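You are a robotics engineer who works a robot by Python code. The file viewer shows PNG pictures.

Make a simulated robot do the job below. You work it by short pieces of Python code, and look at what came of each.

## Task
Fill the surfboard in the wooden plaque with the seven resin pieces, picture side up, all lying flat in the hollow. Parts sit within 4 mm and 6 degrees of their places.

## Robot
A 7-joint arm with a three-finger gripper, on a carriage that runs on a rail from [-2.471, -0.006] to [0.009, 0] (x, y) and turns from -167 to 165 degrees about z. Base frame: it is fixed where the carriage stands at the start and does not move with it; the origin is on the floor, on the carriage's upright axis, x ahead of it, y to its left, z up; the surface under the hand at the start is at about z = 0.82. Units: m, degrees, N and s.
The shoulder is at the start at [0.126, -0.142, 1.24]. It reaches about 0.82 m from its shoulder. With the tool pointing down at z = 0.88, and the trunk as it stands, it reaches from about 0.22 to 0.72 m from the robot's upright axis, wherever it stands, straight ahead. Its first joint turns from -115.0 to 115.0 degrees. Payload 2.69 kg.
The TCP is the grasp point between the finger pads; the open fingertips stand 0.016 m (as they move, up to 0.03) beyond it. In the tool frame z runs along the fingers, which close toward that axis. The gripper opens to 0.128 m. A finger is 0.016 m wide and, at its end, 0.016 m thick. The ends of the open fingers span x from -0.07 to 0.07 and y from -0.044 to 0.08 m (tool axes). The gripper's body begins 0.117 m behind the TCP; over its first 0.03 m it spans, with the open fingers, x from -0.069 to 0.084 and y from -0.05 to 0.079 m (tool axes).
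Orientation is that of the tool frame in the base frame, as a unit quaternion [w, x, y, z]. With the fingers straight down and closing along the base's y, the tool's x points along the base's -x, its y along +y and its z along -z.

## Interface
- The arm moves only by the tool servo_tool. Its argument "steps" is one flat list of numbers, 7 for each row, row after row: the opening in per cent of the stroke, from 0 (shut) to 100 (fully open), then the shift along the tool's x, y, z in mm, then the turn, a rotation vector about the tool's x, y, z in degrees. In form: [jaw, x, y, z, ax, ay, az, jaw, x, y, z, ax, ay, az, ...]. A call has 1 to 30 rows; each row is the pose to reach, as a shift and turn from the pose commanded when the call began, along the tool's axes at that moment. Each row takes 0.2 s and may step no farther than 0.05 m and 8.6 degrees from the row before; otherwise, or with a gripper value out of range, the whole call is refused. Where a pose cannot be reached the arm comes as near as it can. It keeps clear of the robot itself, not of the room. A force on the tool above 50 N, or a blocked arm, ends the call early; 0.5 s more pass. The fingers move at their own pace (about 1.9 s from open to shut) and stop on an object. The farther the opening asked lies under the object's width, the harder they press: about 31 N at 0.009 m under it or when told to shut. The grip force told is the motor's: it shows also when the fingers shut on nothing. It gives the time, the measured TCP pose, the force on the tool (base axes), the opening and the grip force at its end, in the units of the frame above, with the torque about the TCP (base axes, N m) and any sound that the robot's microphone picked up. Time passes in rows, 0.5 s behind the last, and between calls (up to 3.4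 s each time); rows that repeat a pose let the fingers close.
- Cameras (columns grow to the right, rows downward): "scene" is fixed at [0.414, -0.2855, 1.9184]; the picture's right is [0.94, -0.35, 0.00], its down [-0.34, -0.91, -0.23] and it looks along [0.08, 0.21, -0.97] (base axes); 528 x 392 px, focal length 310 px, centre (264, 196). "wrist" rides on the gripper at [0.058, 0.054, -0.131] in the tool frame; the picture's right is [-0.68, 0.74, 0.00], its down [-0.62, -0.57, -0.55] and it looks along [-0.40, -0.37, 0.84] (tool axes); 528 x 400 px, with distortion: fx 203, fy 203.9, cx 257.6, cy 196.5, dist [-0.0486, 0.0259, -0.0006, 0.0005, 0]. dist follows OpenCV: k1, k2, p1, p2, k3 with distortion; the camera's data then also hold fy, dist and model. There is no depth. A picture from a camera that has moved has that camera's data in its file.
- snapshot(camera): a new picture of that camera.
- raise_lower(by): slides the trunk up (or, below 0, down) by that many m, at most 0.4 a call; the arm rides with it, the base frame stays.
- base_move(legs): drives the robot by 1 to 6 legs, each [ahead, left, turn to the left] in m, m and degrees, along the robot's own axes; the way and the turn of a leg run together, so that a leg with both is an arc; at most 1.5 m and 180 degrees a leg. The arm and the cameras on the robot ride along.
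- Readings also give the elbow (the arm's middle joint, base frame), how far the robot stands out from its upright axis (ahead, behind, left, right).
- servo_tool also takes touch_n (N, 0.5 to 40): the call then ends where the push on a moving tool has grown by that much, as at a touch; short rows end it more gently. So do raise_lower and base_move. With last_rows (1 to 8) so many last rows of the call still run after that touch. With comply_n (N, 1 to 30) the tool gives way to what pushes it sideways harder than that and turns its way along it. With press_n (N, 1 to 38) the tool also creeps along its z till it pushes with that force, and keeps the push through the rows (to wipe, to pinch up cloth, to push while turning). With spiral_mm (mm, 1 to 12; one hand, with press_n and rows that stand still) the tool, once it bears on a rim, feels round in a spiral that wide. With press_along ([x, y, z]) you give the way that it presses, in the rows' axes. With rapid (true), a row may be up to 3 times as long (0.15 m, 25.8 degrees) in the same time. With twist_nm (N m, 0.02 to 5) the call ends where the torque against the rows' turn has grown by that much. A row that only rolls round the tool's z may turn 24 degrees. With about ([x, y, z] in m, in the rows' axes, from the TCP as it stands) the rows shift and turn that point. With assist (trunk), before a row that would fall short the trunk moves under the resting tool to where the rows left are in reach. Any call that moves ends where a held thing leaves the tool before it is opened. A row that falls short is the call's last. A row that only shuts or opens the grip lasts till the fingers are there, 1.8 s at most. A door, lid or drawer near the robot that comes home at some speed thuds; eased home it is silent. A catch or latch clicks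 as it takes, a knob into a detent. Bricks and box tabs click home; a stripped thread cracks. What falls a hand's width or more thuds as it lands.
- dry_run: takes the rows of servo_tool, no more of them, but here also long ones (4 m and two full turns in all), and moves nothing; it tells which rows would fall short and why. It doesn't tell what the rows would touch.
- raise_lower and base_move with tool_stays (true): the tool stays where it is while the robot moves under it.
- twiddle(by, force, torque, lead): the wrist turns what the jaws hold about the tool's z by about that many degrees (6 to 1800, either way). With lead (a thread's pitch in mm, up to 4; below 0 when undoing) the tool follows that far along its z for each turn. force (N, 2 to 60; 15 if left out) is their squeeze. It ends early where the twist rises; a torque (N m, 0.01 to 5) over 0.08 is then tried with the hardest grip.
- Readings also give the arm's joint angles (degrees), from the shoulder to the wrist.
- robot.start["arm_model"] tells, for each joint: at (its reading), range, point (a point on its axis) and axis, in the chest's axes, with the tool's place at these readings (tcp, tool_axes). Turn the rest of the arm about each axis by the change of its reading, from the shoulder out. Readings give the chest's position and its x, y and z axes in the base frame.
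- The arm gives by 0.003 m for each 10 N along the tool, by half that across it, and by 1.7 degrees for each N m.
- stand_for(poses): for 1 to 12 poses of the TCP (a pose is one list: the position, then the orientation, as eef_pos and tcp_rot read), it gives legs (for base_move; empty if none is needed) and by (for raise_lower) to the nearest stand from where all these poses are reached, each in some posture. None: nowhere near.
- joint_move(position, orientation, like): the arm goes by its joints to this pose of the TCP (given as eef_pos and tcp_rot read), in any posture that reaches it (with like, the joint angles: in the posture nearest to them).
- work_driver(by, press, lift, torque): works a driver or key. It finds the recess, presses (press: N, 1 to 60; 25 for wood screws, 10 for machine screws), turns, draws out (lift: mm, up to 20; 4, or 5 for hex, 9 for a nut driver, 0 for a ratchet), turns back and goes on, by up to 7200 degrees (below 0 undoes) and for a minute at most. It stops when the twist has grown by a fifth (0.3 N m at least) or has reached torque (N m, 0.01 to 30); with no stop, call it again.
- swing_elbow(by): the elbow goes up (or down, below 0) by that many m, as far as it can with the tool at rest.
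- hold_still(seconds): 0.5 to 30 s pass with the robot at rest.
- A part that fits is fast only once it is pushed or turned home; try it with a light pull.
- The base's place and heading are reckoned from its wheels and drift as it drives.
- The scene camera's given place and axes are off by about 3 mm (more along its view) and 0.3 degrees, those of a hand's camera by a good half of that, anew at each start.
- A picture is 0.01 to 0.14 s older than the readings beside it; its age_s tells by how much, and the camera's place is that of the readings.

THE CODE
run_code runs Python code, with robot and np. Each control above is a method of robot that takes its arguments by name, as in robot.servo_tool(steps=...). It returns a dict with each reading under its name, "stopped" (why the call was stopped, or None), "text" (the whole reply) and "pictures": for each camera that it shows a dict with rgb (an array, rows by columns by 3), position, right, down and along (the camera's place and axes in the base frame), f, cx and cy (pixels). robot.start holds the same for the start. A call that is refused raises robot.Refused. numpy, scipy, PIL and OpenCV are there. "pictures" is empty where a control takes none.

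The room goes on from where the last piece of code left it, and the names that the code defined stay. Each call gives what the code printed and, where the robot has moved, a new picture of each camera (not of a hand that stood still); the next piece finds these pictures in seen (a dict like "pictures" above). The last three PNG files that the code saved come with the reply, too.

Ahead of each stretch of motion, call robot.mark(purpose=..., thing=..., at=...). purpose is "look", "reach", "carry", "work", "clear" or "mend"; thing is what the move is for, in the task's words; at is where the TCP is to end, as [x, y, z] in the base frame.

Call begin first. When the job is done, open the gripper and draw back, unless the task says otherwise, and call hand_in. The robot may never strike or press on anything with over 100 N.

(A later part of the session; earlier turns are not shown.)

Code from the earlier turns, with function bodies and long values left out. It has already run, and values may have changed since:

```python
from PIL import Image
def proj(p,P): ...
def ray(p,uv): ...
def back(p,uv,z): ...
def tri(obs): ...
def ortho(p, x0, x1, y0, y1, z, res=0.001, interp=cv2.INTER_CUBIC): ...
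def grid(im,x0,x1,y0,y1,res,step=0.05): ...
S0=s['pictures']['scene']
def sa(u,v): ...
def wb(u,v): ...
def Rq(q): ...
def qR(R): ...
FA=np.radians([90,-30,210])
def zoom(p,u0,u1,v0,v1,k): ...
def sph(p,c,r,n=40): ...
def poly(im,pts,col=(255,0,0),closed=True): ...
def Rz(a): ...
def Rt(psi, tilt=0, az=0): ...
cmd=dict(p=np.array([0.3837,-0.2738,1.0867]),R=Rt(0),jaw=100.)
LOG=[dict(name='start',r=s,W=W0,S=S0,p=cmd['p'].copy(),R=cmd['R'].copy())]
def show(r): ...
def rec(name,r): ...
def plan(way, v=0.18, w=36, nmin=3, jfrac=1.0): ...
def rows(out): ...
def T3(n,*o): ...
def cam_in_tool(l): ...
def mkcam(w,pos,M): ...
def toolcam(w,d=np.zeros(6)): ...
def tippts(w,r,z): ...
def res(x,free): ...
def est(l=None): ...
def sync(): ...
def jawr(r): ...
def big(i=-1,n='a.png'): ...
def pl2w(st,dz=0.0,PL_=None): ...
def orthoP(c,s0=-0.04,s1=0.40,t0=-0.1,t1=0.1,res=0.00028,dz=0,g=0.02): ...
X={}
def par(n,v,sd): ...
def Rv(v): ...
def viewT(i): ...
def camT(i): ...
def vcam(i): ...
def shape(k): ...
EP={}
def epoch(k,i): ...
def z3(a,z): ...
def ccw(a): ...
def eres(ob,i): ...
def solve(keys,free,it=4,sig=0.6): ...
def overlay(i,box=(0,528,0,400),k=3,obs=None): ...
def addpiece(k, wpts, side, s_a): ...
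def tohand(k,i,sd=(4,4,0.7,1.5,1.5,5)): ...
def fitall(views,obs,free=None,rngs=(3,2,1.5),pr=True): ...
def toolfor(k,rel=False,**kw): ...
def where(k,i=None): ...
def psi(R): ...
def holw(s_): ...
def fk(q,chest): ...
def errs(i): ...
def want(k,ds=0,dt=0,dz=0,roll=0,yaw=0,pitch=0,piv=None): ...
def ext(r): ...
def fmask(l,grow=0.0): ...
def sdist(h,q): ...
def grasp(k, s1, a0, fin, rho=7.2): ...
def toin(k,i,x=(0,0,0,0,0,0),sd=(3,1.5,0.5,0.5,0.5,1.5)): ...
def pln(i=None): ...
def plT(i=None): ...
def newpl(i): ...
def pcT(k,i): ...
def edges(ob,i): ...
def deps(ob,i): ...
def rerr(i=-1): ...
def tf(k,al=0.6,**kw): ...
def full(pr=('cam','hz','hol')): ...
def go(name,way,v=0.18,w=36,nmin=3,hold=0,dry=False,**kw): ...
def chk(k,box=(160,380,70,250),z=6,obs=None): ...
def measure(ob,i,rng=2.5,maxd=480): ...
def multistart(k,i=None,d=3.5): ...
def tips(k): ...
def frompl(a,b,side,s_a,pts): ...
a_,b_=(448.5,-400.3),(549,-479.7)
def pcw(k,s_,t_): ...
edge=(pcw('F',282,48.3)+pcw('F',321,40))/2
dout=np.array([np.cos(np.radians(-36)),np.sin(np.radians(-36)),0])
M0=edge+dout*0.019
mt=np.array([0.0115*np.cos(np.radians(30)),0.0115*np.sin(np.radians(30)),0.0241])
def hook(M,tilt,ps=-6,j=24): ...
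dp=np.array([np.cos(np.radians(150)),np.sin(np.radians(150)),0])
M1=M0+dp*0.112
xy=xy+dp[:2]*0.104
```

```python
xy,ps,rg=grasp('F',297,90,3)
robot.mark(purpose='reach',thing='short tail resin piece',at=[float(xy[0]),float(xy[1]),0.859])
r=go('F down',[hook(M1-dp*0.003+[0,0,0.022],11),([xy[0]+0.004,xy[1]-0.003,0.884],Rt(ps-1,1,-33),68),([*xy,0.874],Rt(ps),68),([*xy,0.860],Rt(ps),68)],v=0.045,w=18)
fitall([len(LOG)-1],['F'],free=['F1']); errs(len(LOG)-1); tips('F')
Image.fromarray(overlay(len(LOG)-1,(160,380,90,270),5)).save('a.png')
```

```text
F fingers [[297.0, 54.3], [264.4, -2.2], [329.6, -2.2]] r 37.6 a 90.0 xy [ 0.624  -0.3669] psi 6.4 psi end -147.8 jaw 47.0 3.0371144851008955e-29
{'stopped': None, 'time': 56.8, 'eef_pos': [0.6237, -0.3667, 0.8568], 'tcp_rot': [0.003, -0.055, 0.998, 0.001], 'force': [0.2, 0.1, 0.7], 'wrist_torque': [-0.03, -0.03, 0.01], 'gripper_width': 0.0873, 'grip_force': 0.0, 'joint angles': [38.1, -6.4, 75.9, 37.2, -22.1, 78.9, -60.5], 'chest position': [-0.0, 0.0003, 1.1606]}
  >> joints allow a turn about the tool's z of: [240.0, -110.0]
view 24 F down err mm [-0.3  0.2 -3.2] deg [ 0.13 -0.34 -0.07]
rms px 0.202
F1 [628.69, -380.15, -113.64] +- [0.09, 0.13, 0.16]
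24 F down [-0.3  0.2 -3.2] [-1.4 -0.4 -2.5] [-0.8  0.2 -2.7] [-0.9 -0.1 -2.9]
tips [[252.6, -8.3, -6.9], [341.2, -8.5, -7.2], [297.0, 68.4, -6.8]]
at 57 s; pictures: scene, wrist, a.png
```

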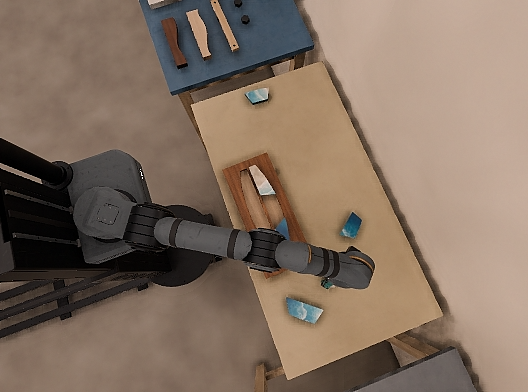

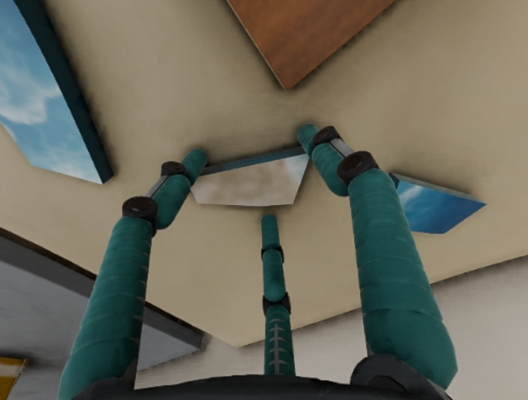

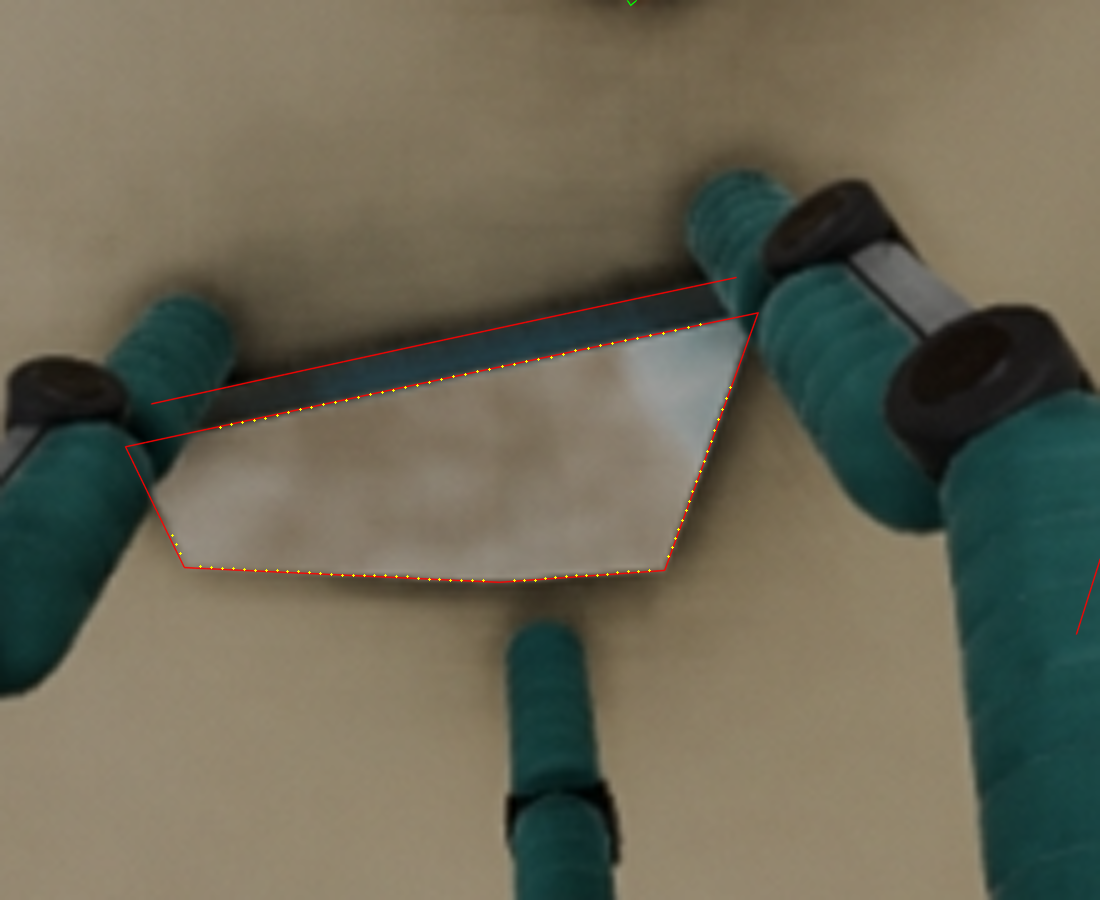

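```python
r=go('F grip',[(cmd['p']+[0,0,0.0014],cmd['R'],jawr(rg)-3.5)],nmin=3,hold=2)
i=len(LOG)-1; n=tohand('F',i,sd=(4,4,0.7,0.8,0.8,5)); multistart('F'); full(('cam','hz','shF')); chk('F',(160,380,90,270),obs=['F']); tips('F')
```

```text
{'stopped': None, 'time': 58.7, 'eef_pos': [0.6241, -0.3673, 0.859], 'tcp_rot': [0.003, -0.055, 0.998, 0.001], 'force': [0.2, 0.6, -1.0], 'wrist_torque': [0.03, 0.02, 0.02], 'gripper_width': 0.0598, 'grip_force': 13.6, 'joint angles': [38.1, -6.4, 75.6, 37.4, -22.1, 79.0, -60.5], 'chest position': [-0.0, 0.0003, 1.1606]}
  >> mean force: [0.31, -0.17, -0.18]
  >> joints allow a turn about the tool's z of: [240.0, -110.0]
view 25 F grip err mm [ 0.1 -0.4 -2.4] deg [ 0.13 -0.34 -0.07]
cam [1.21, 0.51, 2.14, 0.09, -0.26, -0.06]
hz [819.9, 16.01, 7.6]
shF [251.0, 5.0, 355.96, 5.0, 355.8, 30.24, 301.38, 46.27, 271.3, 50.36]
pl [492.91, -287.94, 843.66, 92.2]
pl8 [492.8, -288.03, 844.26, 92.19]
v25 [-0.65, 0.17, -0.27, 0.0, 0.04, -0.05]
Di9 [0.08, 0.71, 1.32, -0.63, -0.02, -0.05]
Bi15 [-0.63, -0.19, 1.77, -0.19, 0.05, 0.23]
Ci21 [-0.68, 0.57, 2.38, -0.01, 0.41, -0.04]
Fh25 [-5.06, -14.82, 23.37, 0.13, -0.17, -119.82]
E0 [757.38, -257.5, -141.91]
G0 [480.72, -461.64, -38.57]
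rms px 0.085
v25 [0.0, 0.0, 0.0, -0.0, 0.0, 0.0] +- 
Fh25 [-5.06, -14.82, 23.37, 0.13, -0.17, -119.82] +- [0.36, 0.34, 0.59, 0.54, 0.75, 0.51]
F at (array([-404.94, -161.28,  -15.86]), array([9.000e-02, 4.800e-01, 1.543e+02]))
25 F grip [ 0.1 -0.4 -2.4] [-1.   0.6 -1.3] [-0.7  0.4 -2.2] [-0.5  0.1 -1.8]
tips [[264.0, -3.0, -7.8], [328.9, -3.2, -8.0], [296.6, 53.1, -8.0]]
at 59 s; pictures: scene, wrist, a.png, b.png
```

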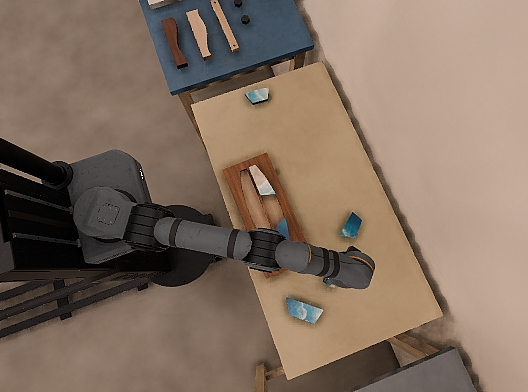

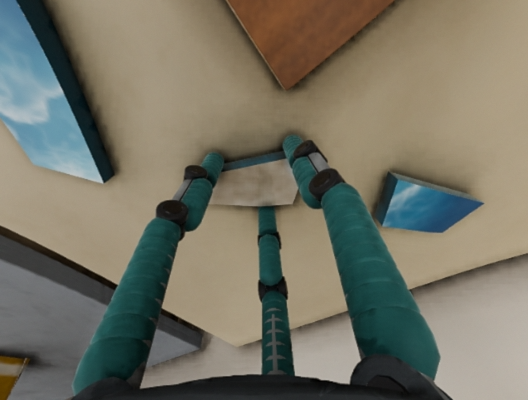

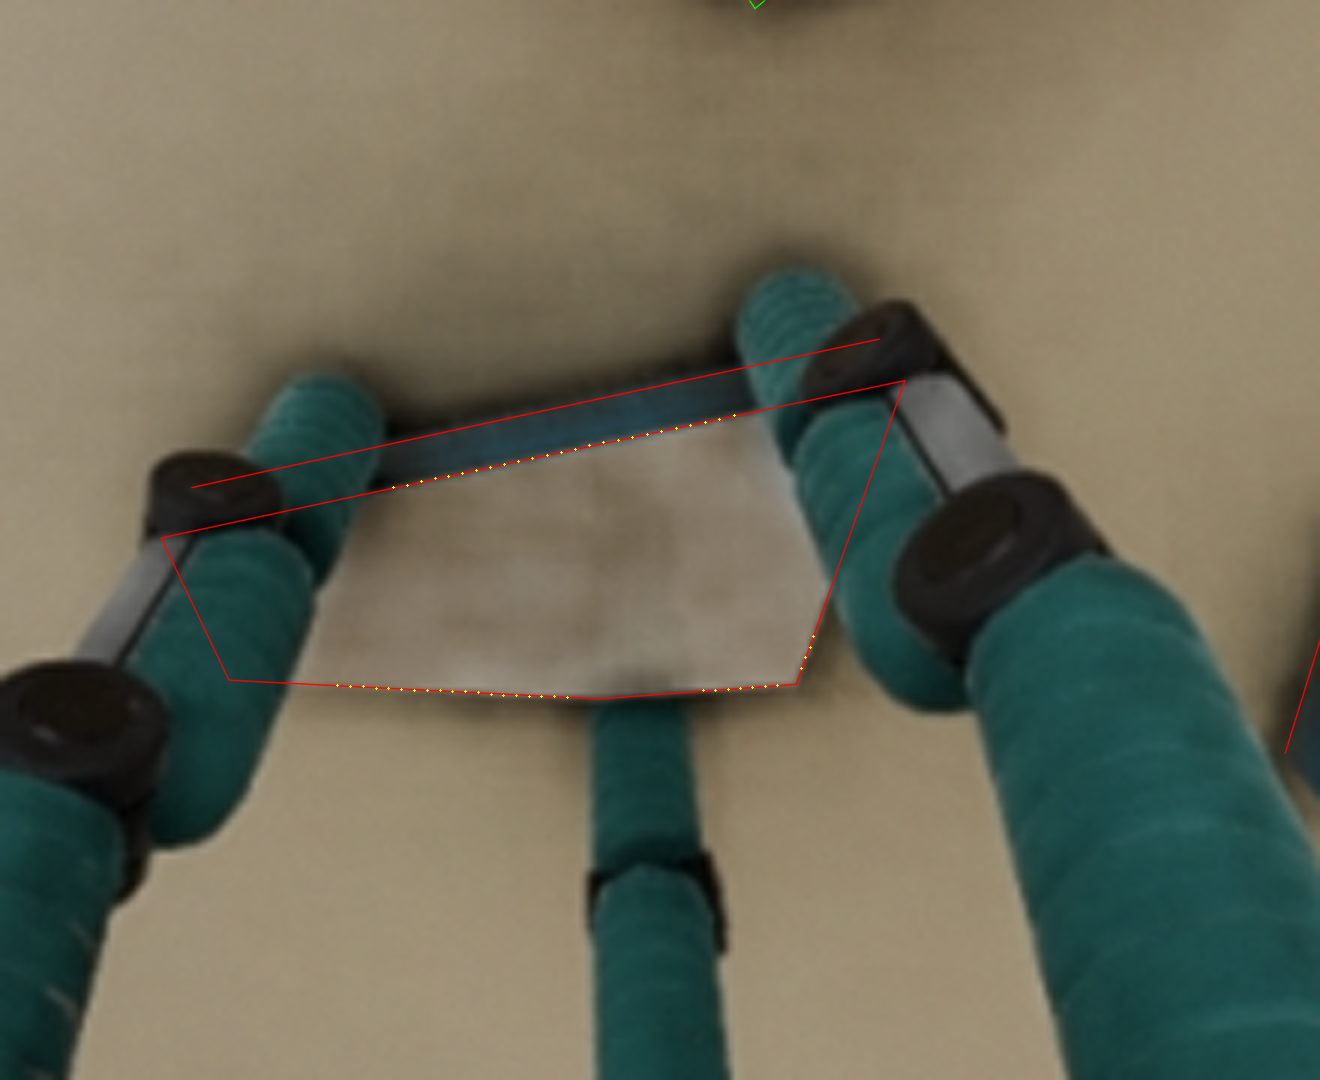

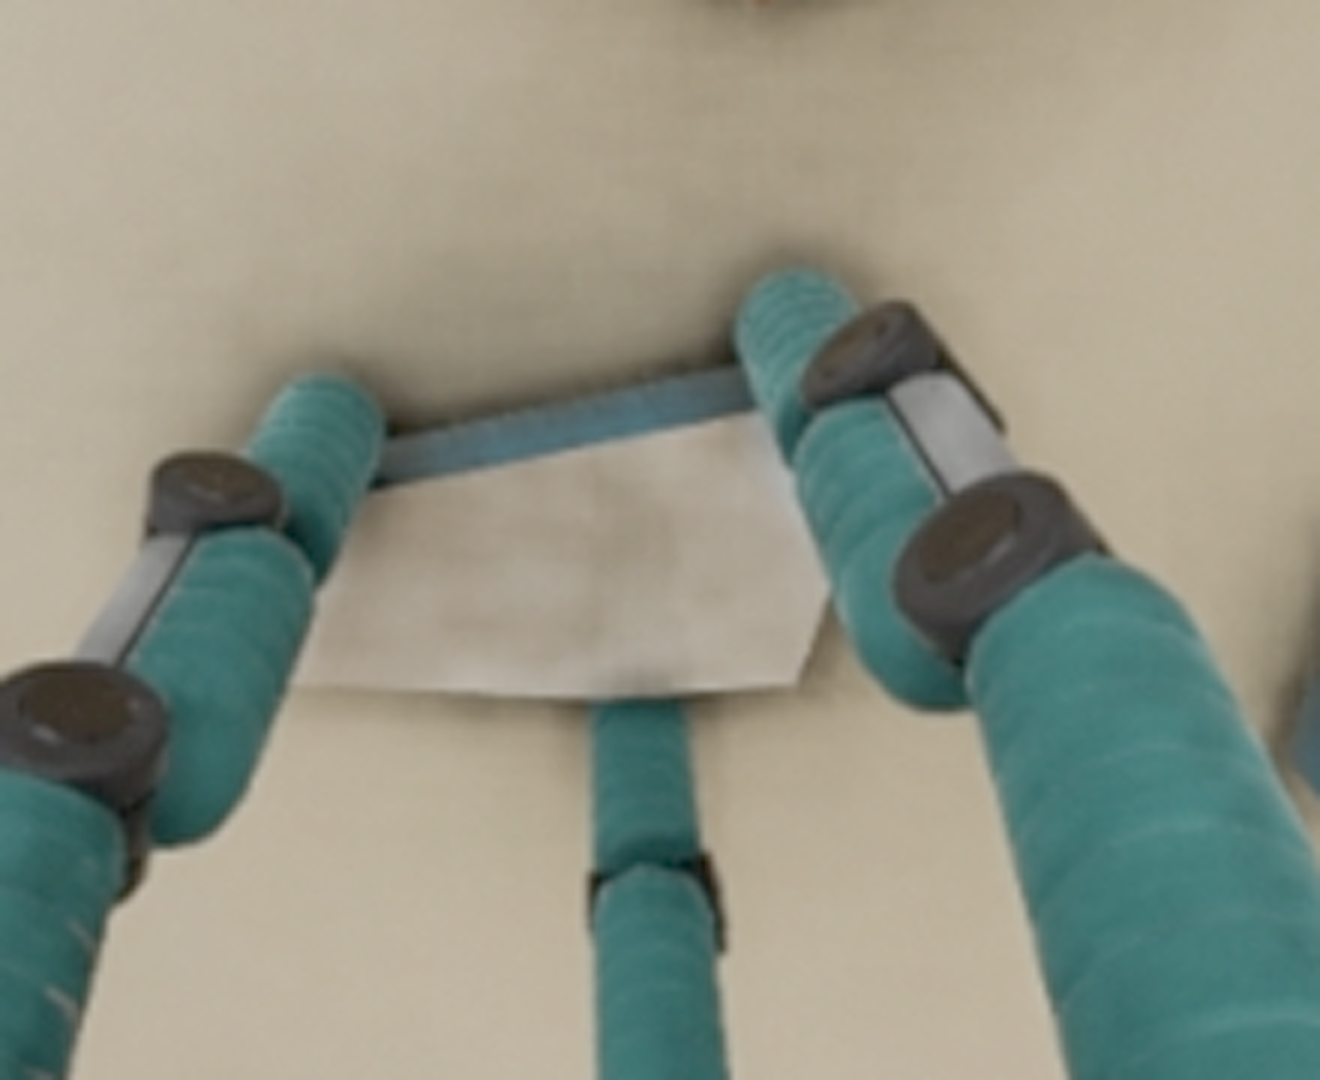

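```python
p,R=toolfor('F',ds=-5,dt=-0.7,dz=16,roll=-5,piv=5); print(p,psi(R)); j=cmd['jaw']
robot.mark(purpose='carry',thing='short tail resin piece',at=[float(v) for v in toolfor('F',dz=8.5,roll=-5,piv=5)[0]])
c0=cmd['p']
r=go('F carry',[(c0+[-0.002,0.004,0.035],Rt(2),j),(c0+[-0.012,0.045,0.062],Rt(-22),j),(p+[0.004,-0.03,0.022],R,j),(p+[0,-0.002,0.005],R,j),(p,R,j)],v=0.17,w=39,hold=1)
chk('F',(0,528,0,400),3,obs=['P','D','F']); tips('F')
```

```text
[0.46321879 0.00266172 0.89041518] -147.885447625672
{'stopped': None, 'time': 64.4, 'eef_pos': [0.4639, 0.0034, 0.8902], 'tcp_rot': [0.011, 0.96, 0.275, 0.042], 'force': [0.1, 0.2, 0.1], 'wrist_torque': [0.01, -0.01, 0.0], 'gripper_width': 0.0598, 'grip_force': 13.2, 'joint angles': [-0.9, 0.8, 28.3, 146.6, 2.7, 0.2, 145.3], 'chest position': [-0.0003, 0.0005, 1.1615]}
  >> joints allow a turn about the tool's z of: [170.0, -360.0]
view 26 F carry err mm [ 0.7  0.7 -0.2] deg [ 0.09  0.16 -0.04]
rms px 0.189
v26 [-0.06, 0.28, -0.26, -0.08, 0.27, 0.04] +- 
Fh25 [-4.92, -14.77, 23.19, 0.35, -0.25, -119.8] +- [0.37, 0.38, 0.59, 0.54, 0.75, 0.51]
F at (array([-4.54, -1.23, 13.4 ]), array([-4.39, -0.08,  0.04]))
26 F carry [ 0.7  0.7 -0.2] [ 3.2 -0.3 -0.9] [ 0.2  0.8 -0.7] [ 1.9  0.5 -0.8]
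tips [[264.0, -2.8, -7.8], [328.8, -3.1, -8.1], [296.6, 53.2, -8.3]]
at 64 s; pictures: scene, wrist, a.png, b.png
```

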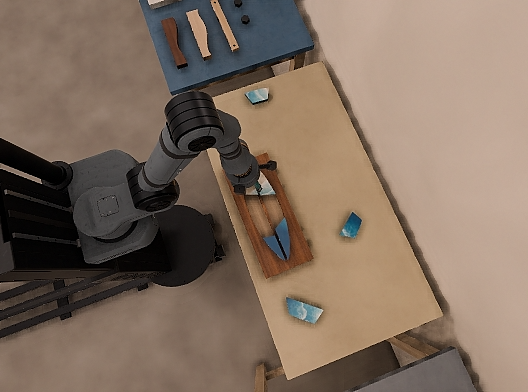

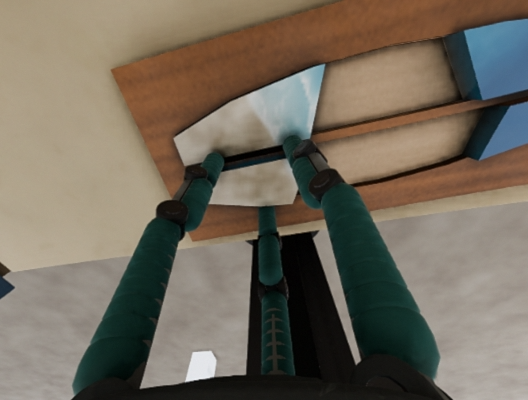

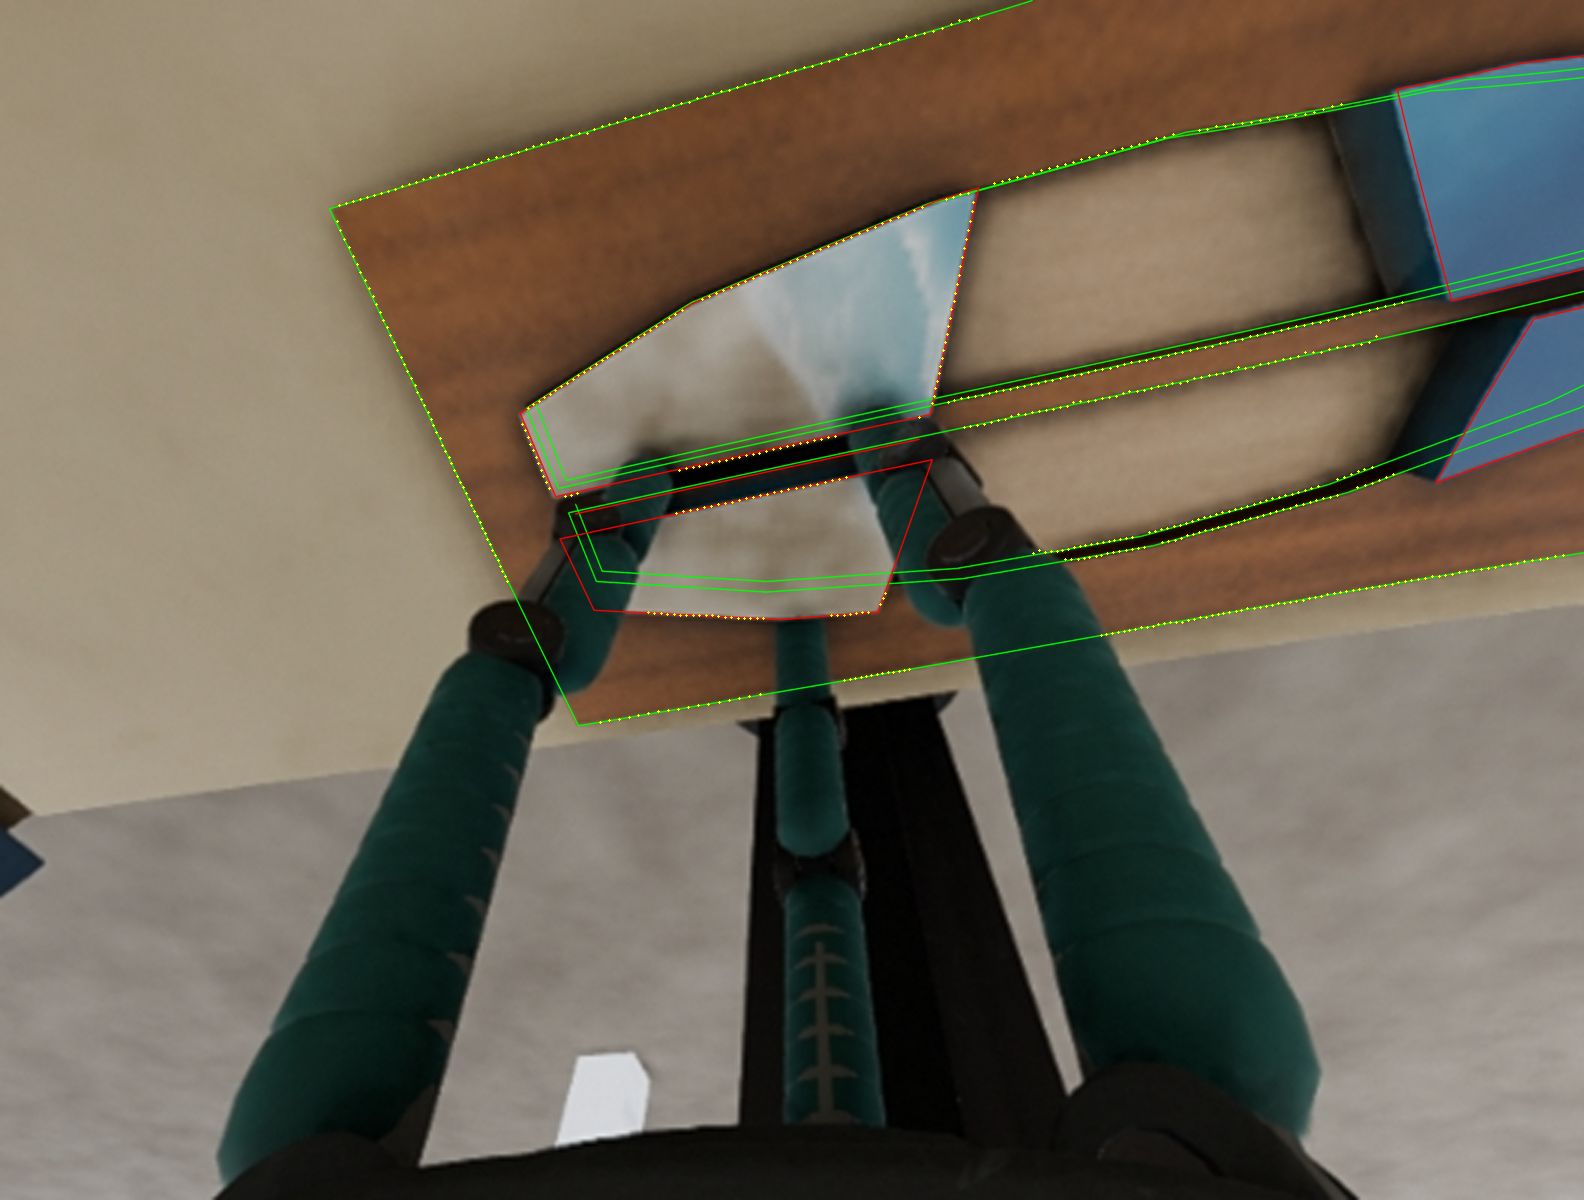

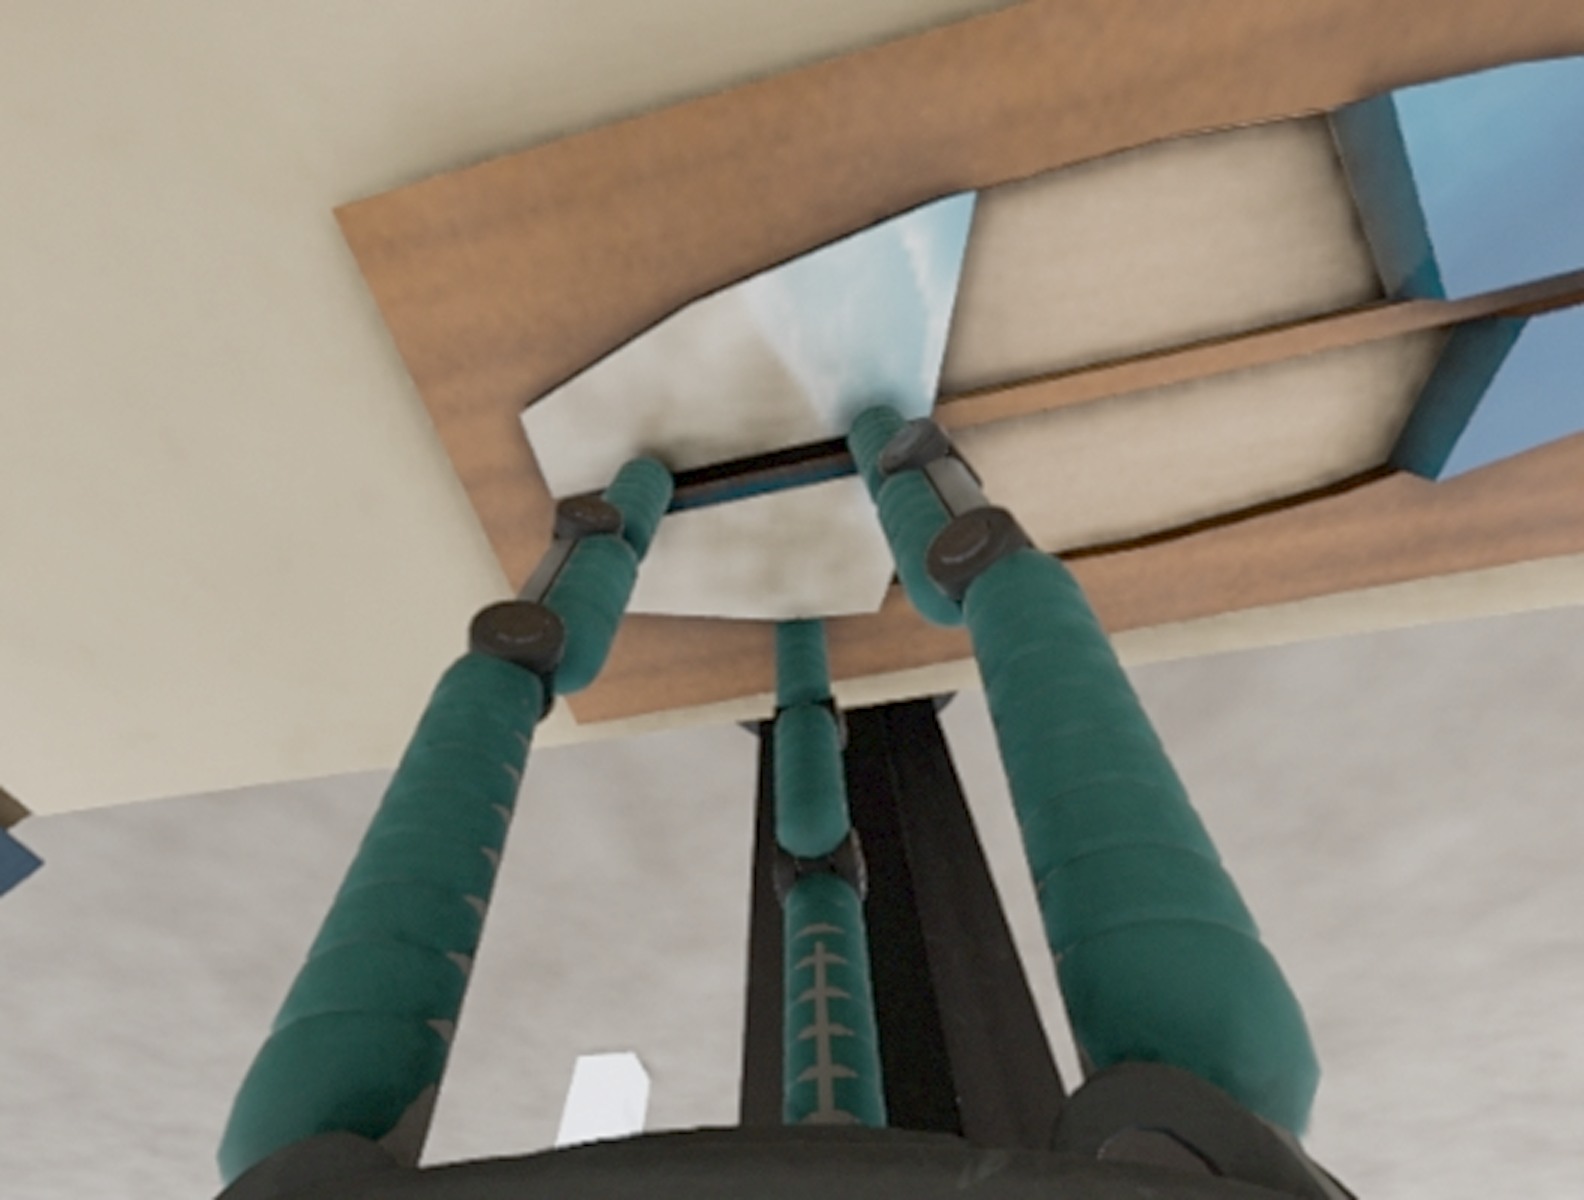

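```python
full(('cam','hz','hol'))
def corners(k,T=None,i=None):
    i=len(LOG)-1 if i is None else i
    pp,Rp=T or pcT(k,i); p,R=plT(i); P=(z3(shape(k),-16.5)@Rp.T+pp-p)@R
    print(' bottom corners (s,t,z over rim,gap):',[(*np.round(q,1).tolist(),round(float(abs(q[1])-X['hol'][1] if j<2 else holw(q[0])-abs(q[1])),2)) for j,q in enumerate(P)])
    p0_,R0_=pcT(k,i); pt,R_=viewT(i); rr=LOG[i]['r']['gripper_width']*500+7.55
    print(' tips',[np.round(R.T@(pp+Rp@(R0_.T@(pt+R_@[rr*np.cos(a),rr*np.sin(a),ext(rr/1000)*1000-7.6]-p0_))-p)-[0,0,7.6],1).tolist() for a in FA])
corners('F'); errs(26); print(rerr())
corners('F',want('F',ds=-5,dt=-0.7,dz=8.7,roll=-5,piv=5))
corners('F',want('F',ds=-0.5,dt=-0.3,dz=8.7,roll=-5,piv=5))
```

```text
cam [1.28, 0.51, 2.07, 0.1, -0.27, -0.07]
hz [819.94, 16.01, 7.61]
hol [-2.54, 4.16, 13.82, 15.8, 60.56, 36.91, 115.67, 49.93, 174.61, 55.84, 235.95, 54.68, 301.41, 45.64, 356.7, 29.48]
pl [492.87, -287.98, 843.7, 92.2]
pl8 [492.8, -288.04, 844.26, 92.19]
v26 [-0.21, 0.14, -0.24, -0.09, 0.15, 0.06]
Di9 [0.16, 0.98, 1.71, -0.26, -0.11, -0.07]
Bi15 [-0.54, -0.22, 1.7, 0.14, 0.2, 0.15]
Ci21 [-0.75, 0.61, 1.92, 0.06, 0.86, -0.06]
Fh25 [-4.99, -14.79, 23.24, 0.28, -0.24, -119.85]
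E0 [757.56, -257.4, -141.9]
G0 [480.75, -461.71, -38.58]
 bottom corners (s,t,z over rim,gap): [(246.3, 2.7, 7.0, -1.47), (351.3, 2.7, 7.1, -1.43), (351.2, 27.9, 5.1, 3.19), (296.8, 43.9, 3.8, 2.39), (266.6, 47.9, 3.4, 2.52)]
 tips [[259.4, -3.9, 16.3], [324.2, -4.0, 16.1], [291.9, 52.0, 11.5]]
26 F carry [ 0.7  0.7 -0.2] [ 3.2 -0.3 -0.9] [ 0.2  0.8 -0.7] [ 1.7  0.4 -0.8]
[ 0.00134751  0.000411   -0.00063343]
 bottom corners (s,t,z over rim,gap): [(246.0, 4.3, 0.6, 0.09), (351.0, 4.3, 0.6, 0.09), (350.9, 29.4, -1.6, 1.78), (296.4, 45.4, -3.0, 0.92), (266.3, 49.5, -3.4, 1.03)]
 tips [[259.0, -2.2, 9.9], [323.9, -2.4, 9.7], [291.6, 53.7, 4.6]]
 bottom corners (s,t,z over rim,gap): [(250.5, 4.7, 0.6, 0.49), (355.5, 4.7, 0.6, 0.49), (355.4, 29.8, -1.6, 0.06), (300.9, 45.8, -3.0, -0.1), (270.8, 49.9, -3.4, 0.01)]
 tips [[263.5, -1.8, 9.9], [328.4, -2.0, 9.7], [296.1, 54.1, 4.6]]
at 64 s; pictures: none, as the robot has not moved
```

```python
al=0.4
way=[tf('F',al,ds=-5,dt=-1.6,dz=12,roll=-5,piv=5),tf('F',al,ds=-4.7,dt=-1.4,dz=9.6,roll=-5,piv=5),tf('F',al,ds=-0.8,dt=0.0,dz=9.4,roll=-5,piv=5)]
r=go('F in',way,v=0.008,w=8,touch_n=4); chk('F',obs=['P','D','F']); corners('F')
```

```text
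rows 8 left mm [-0.4  0.9 -0. ]
{'stopped': "stopped in row 8: the force on the tool changed by as much as was asked; the commanded pose now lies on the row's line, as far along as the tool got", 'time': 66.5, 'eef_pos': [0.4619, 0.0056, 0.8835], 'tcp_rot': [0.014, 0.96, 0.276, 0.046], 'force': [0.2, -0.1, -1.2], 'wrist_torque': [0.0, 0.0, 0.02], 'gripper_width': 0.0598, 'grip_force': 14.5, 'joint angles': [10.5, -19.5, 29.9, 146.4, 31.0, -2.3, 127.0], 'chest position': [-0.0003, 0.0004, 1.1614]}
  >> joints allow a turn about the tool's z of: [160.0, -330.0]
  >> stopped in row 8: the force on the tool changed by as much as was asked; the commanded pose now lies on the row's line, as far along as the tool got
view 27 F in err mm [ 0.5 -0.1 -0.8] deg [-0.07 -0.05  0.07]
rms px 0.141
v27 [-0.13, 0.06, -0.04, -0.06, 0.14, -0.09] +- 
Fh25 [-4.9, -14.84, 23.18, 0.4, -0.2, -119.81] +- [0.36, 0.34, 0.59, 0.54, 0.75, 0.51]
F at (array([-2.13,  1.1 ,  7.44]), array([-4.93,  0.15,  0.07]))
27 F in [ 0.5 -0.1 -0.8] [ 1.8 -0.5 -0.2] [ 0.4  0.3 -0.5] [ 1.  -0.2 -0.6]
 bottom corners (s,t,z over rim,gap): [(248.9, 4.7, 1.5, 0.54), (353.9, 4.8, 1.2, 0.65), (353.7, 30.0, -1.0, 0.39), (299.3, 45.9, -2.2, 0.03), (269.1, 49.9, -2.5, 0.18)]
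 tips [[261.9, -1.7, 10.7], [326.7, -1.8, 10.4], [294.4, 54.2, 5.3]]
at 67 s; pictures: scene, wrist, a.png, b.png
```

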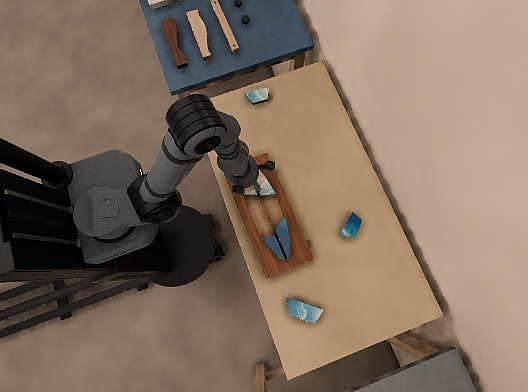

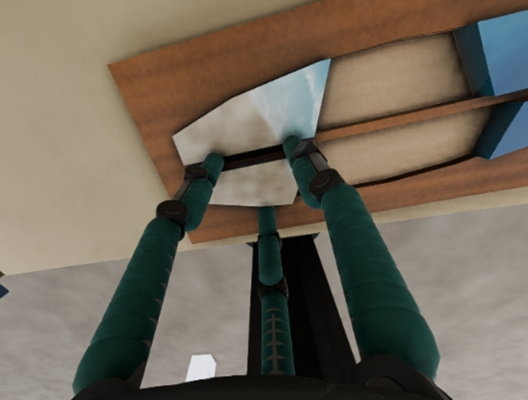

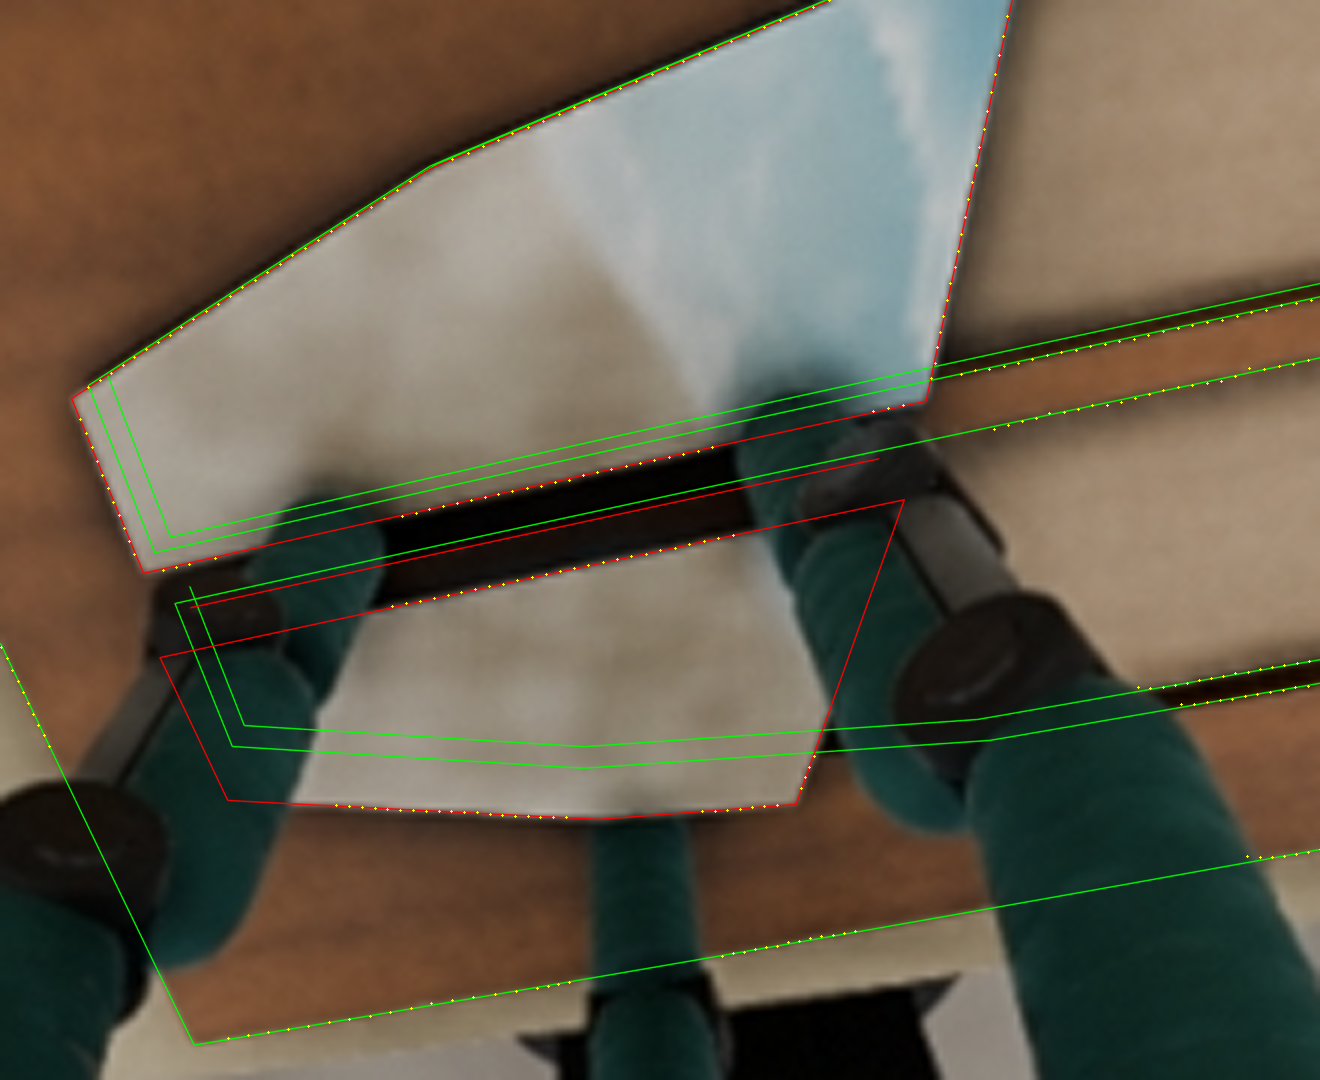

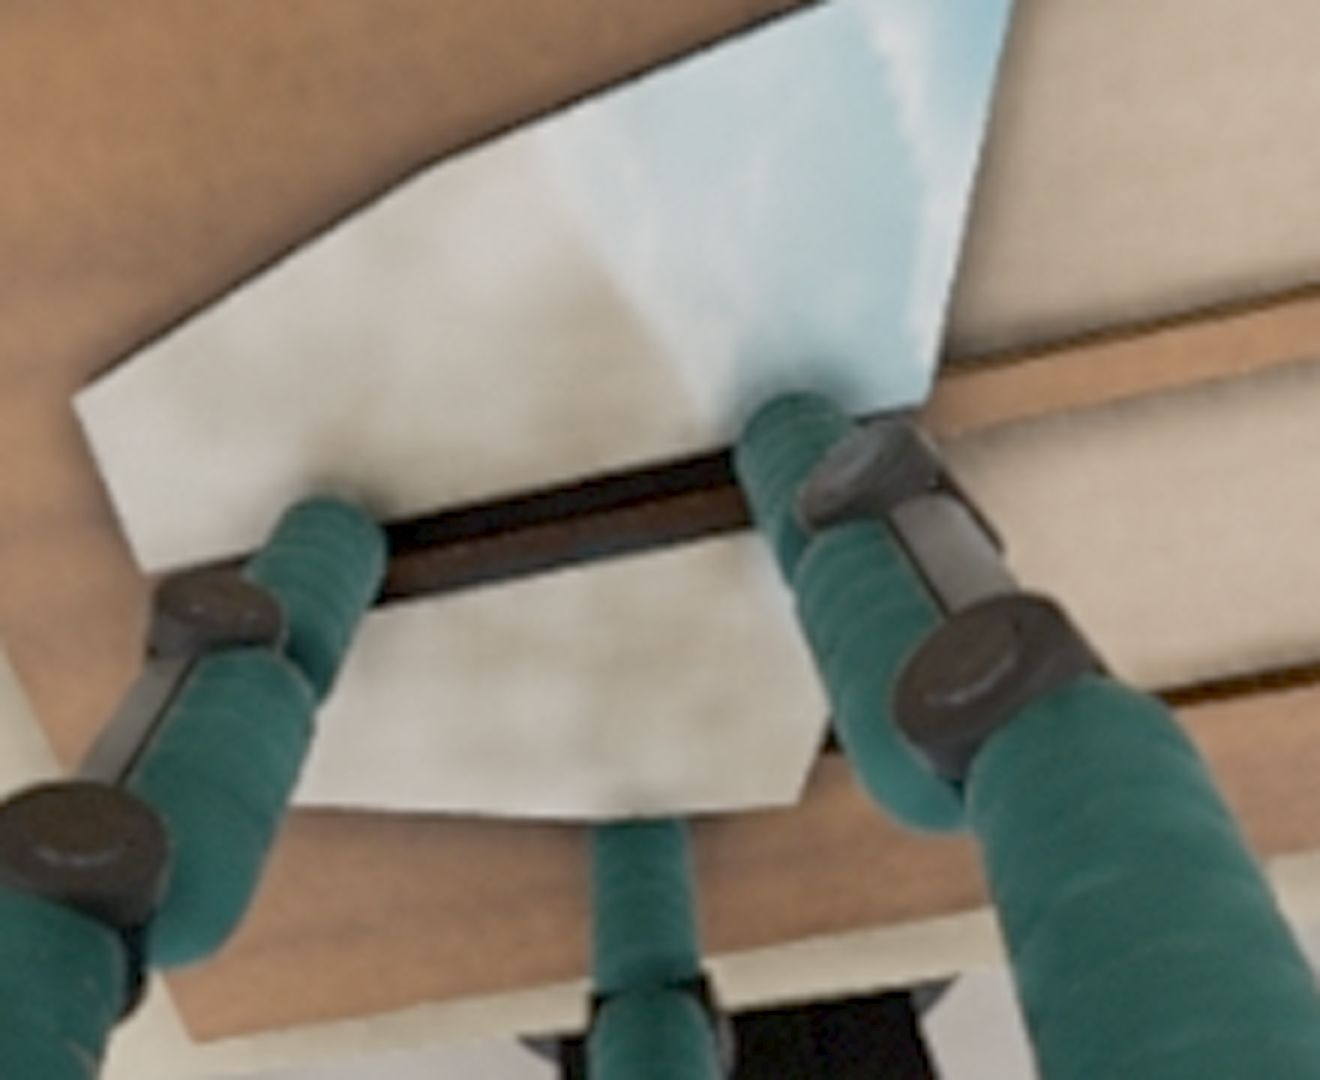

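```python
b=(0.555,0.685,0.27,0.40)
o1=np.hstack([grid(ortho(c,*b,0.836,0.00025),*b,0.00025,0.02)[:515,:515] for c in (vcam(12),vcam(18),S0)])
Image.fromarray(o1).save('a.png')
for k in 'BCDEFG': print(k,np.round(shape(k),1).tolist())
print(tri([(vcam(16),wb(876,933)),(S0,np.array([313.5,44.5]))]), tri([(vcam(16),wb(875,958)),(S0,np.array([313.5,43]))]))
Image.fromarray(zoom(S0,140,340,10,130,7)[0]).save('b.png'); big(12,'c.png')
```

```text
B [[-0.0, 5.0], [92.8, 5.0], [101.5, 46.8], [60.7, 36.6], [14.6, 16.0]]
C [[-0.0, -5.0], [113.0, -5.0], [138.1, -52.8], [116.1, -50.2], [61.7, -37.4], [15.2, -16.3]]
D [[243.0, -5.0], [354.7, -5.0], [354.9, -30.3], [299.9, -46.4], [236.8, -55.3], [226.6, -55.9]]
E [[93.0, 5.0], [188.6, 5.0], [170.1, 55.5], [115.9, 49.9], [101.8, 46.8]]
F [[251.0, 5.0], [356.0, 5.0], [355.9, 30.3], [301.4, 46.3], [271.3, 50.4]]
G [[113.5, -5.0], [242.0, -5.0], [225.6, -55.5], [173.0, -56.3], [136.8, -50.6]]
(array([0.94222444, 0.53400596, 0.74354596]), [array([-2.54,  0.69]), array([-1.63,  0.12])]) (array([0.93622483, 0.52168077, 0.7699995 ]), [array([-1.45,  0.35]), array([-0.9 ,  0.04])])
at 67 s; pictures: a.png, b.png, c.png
```

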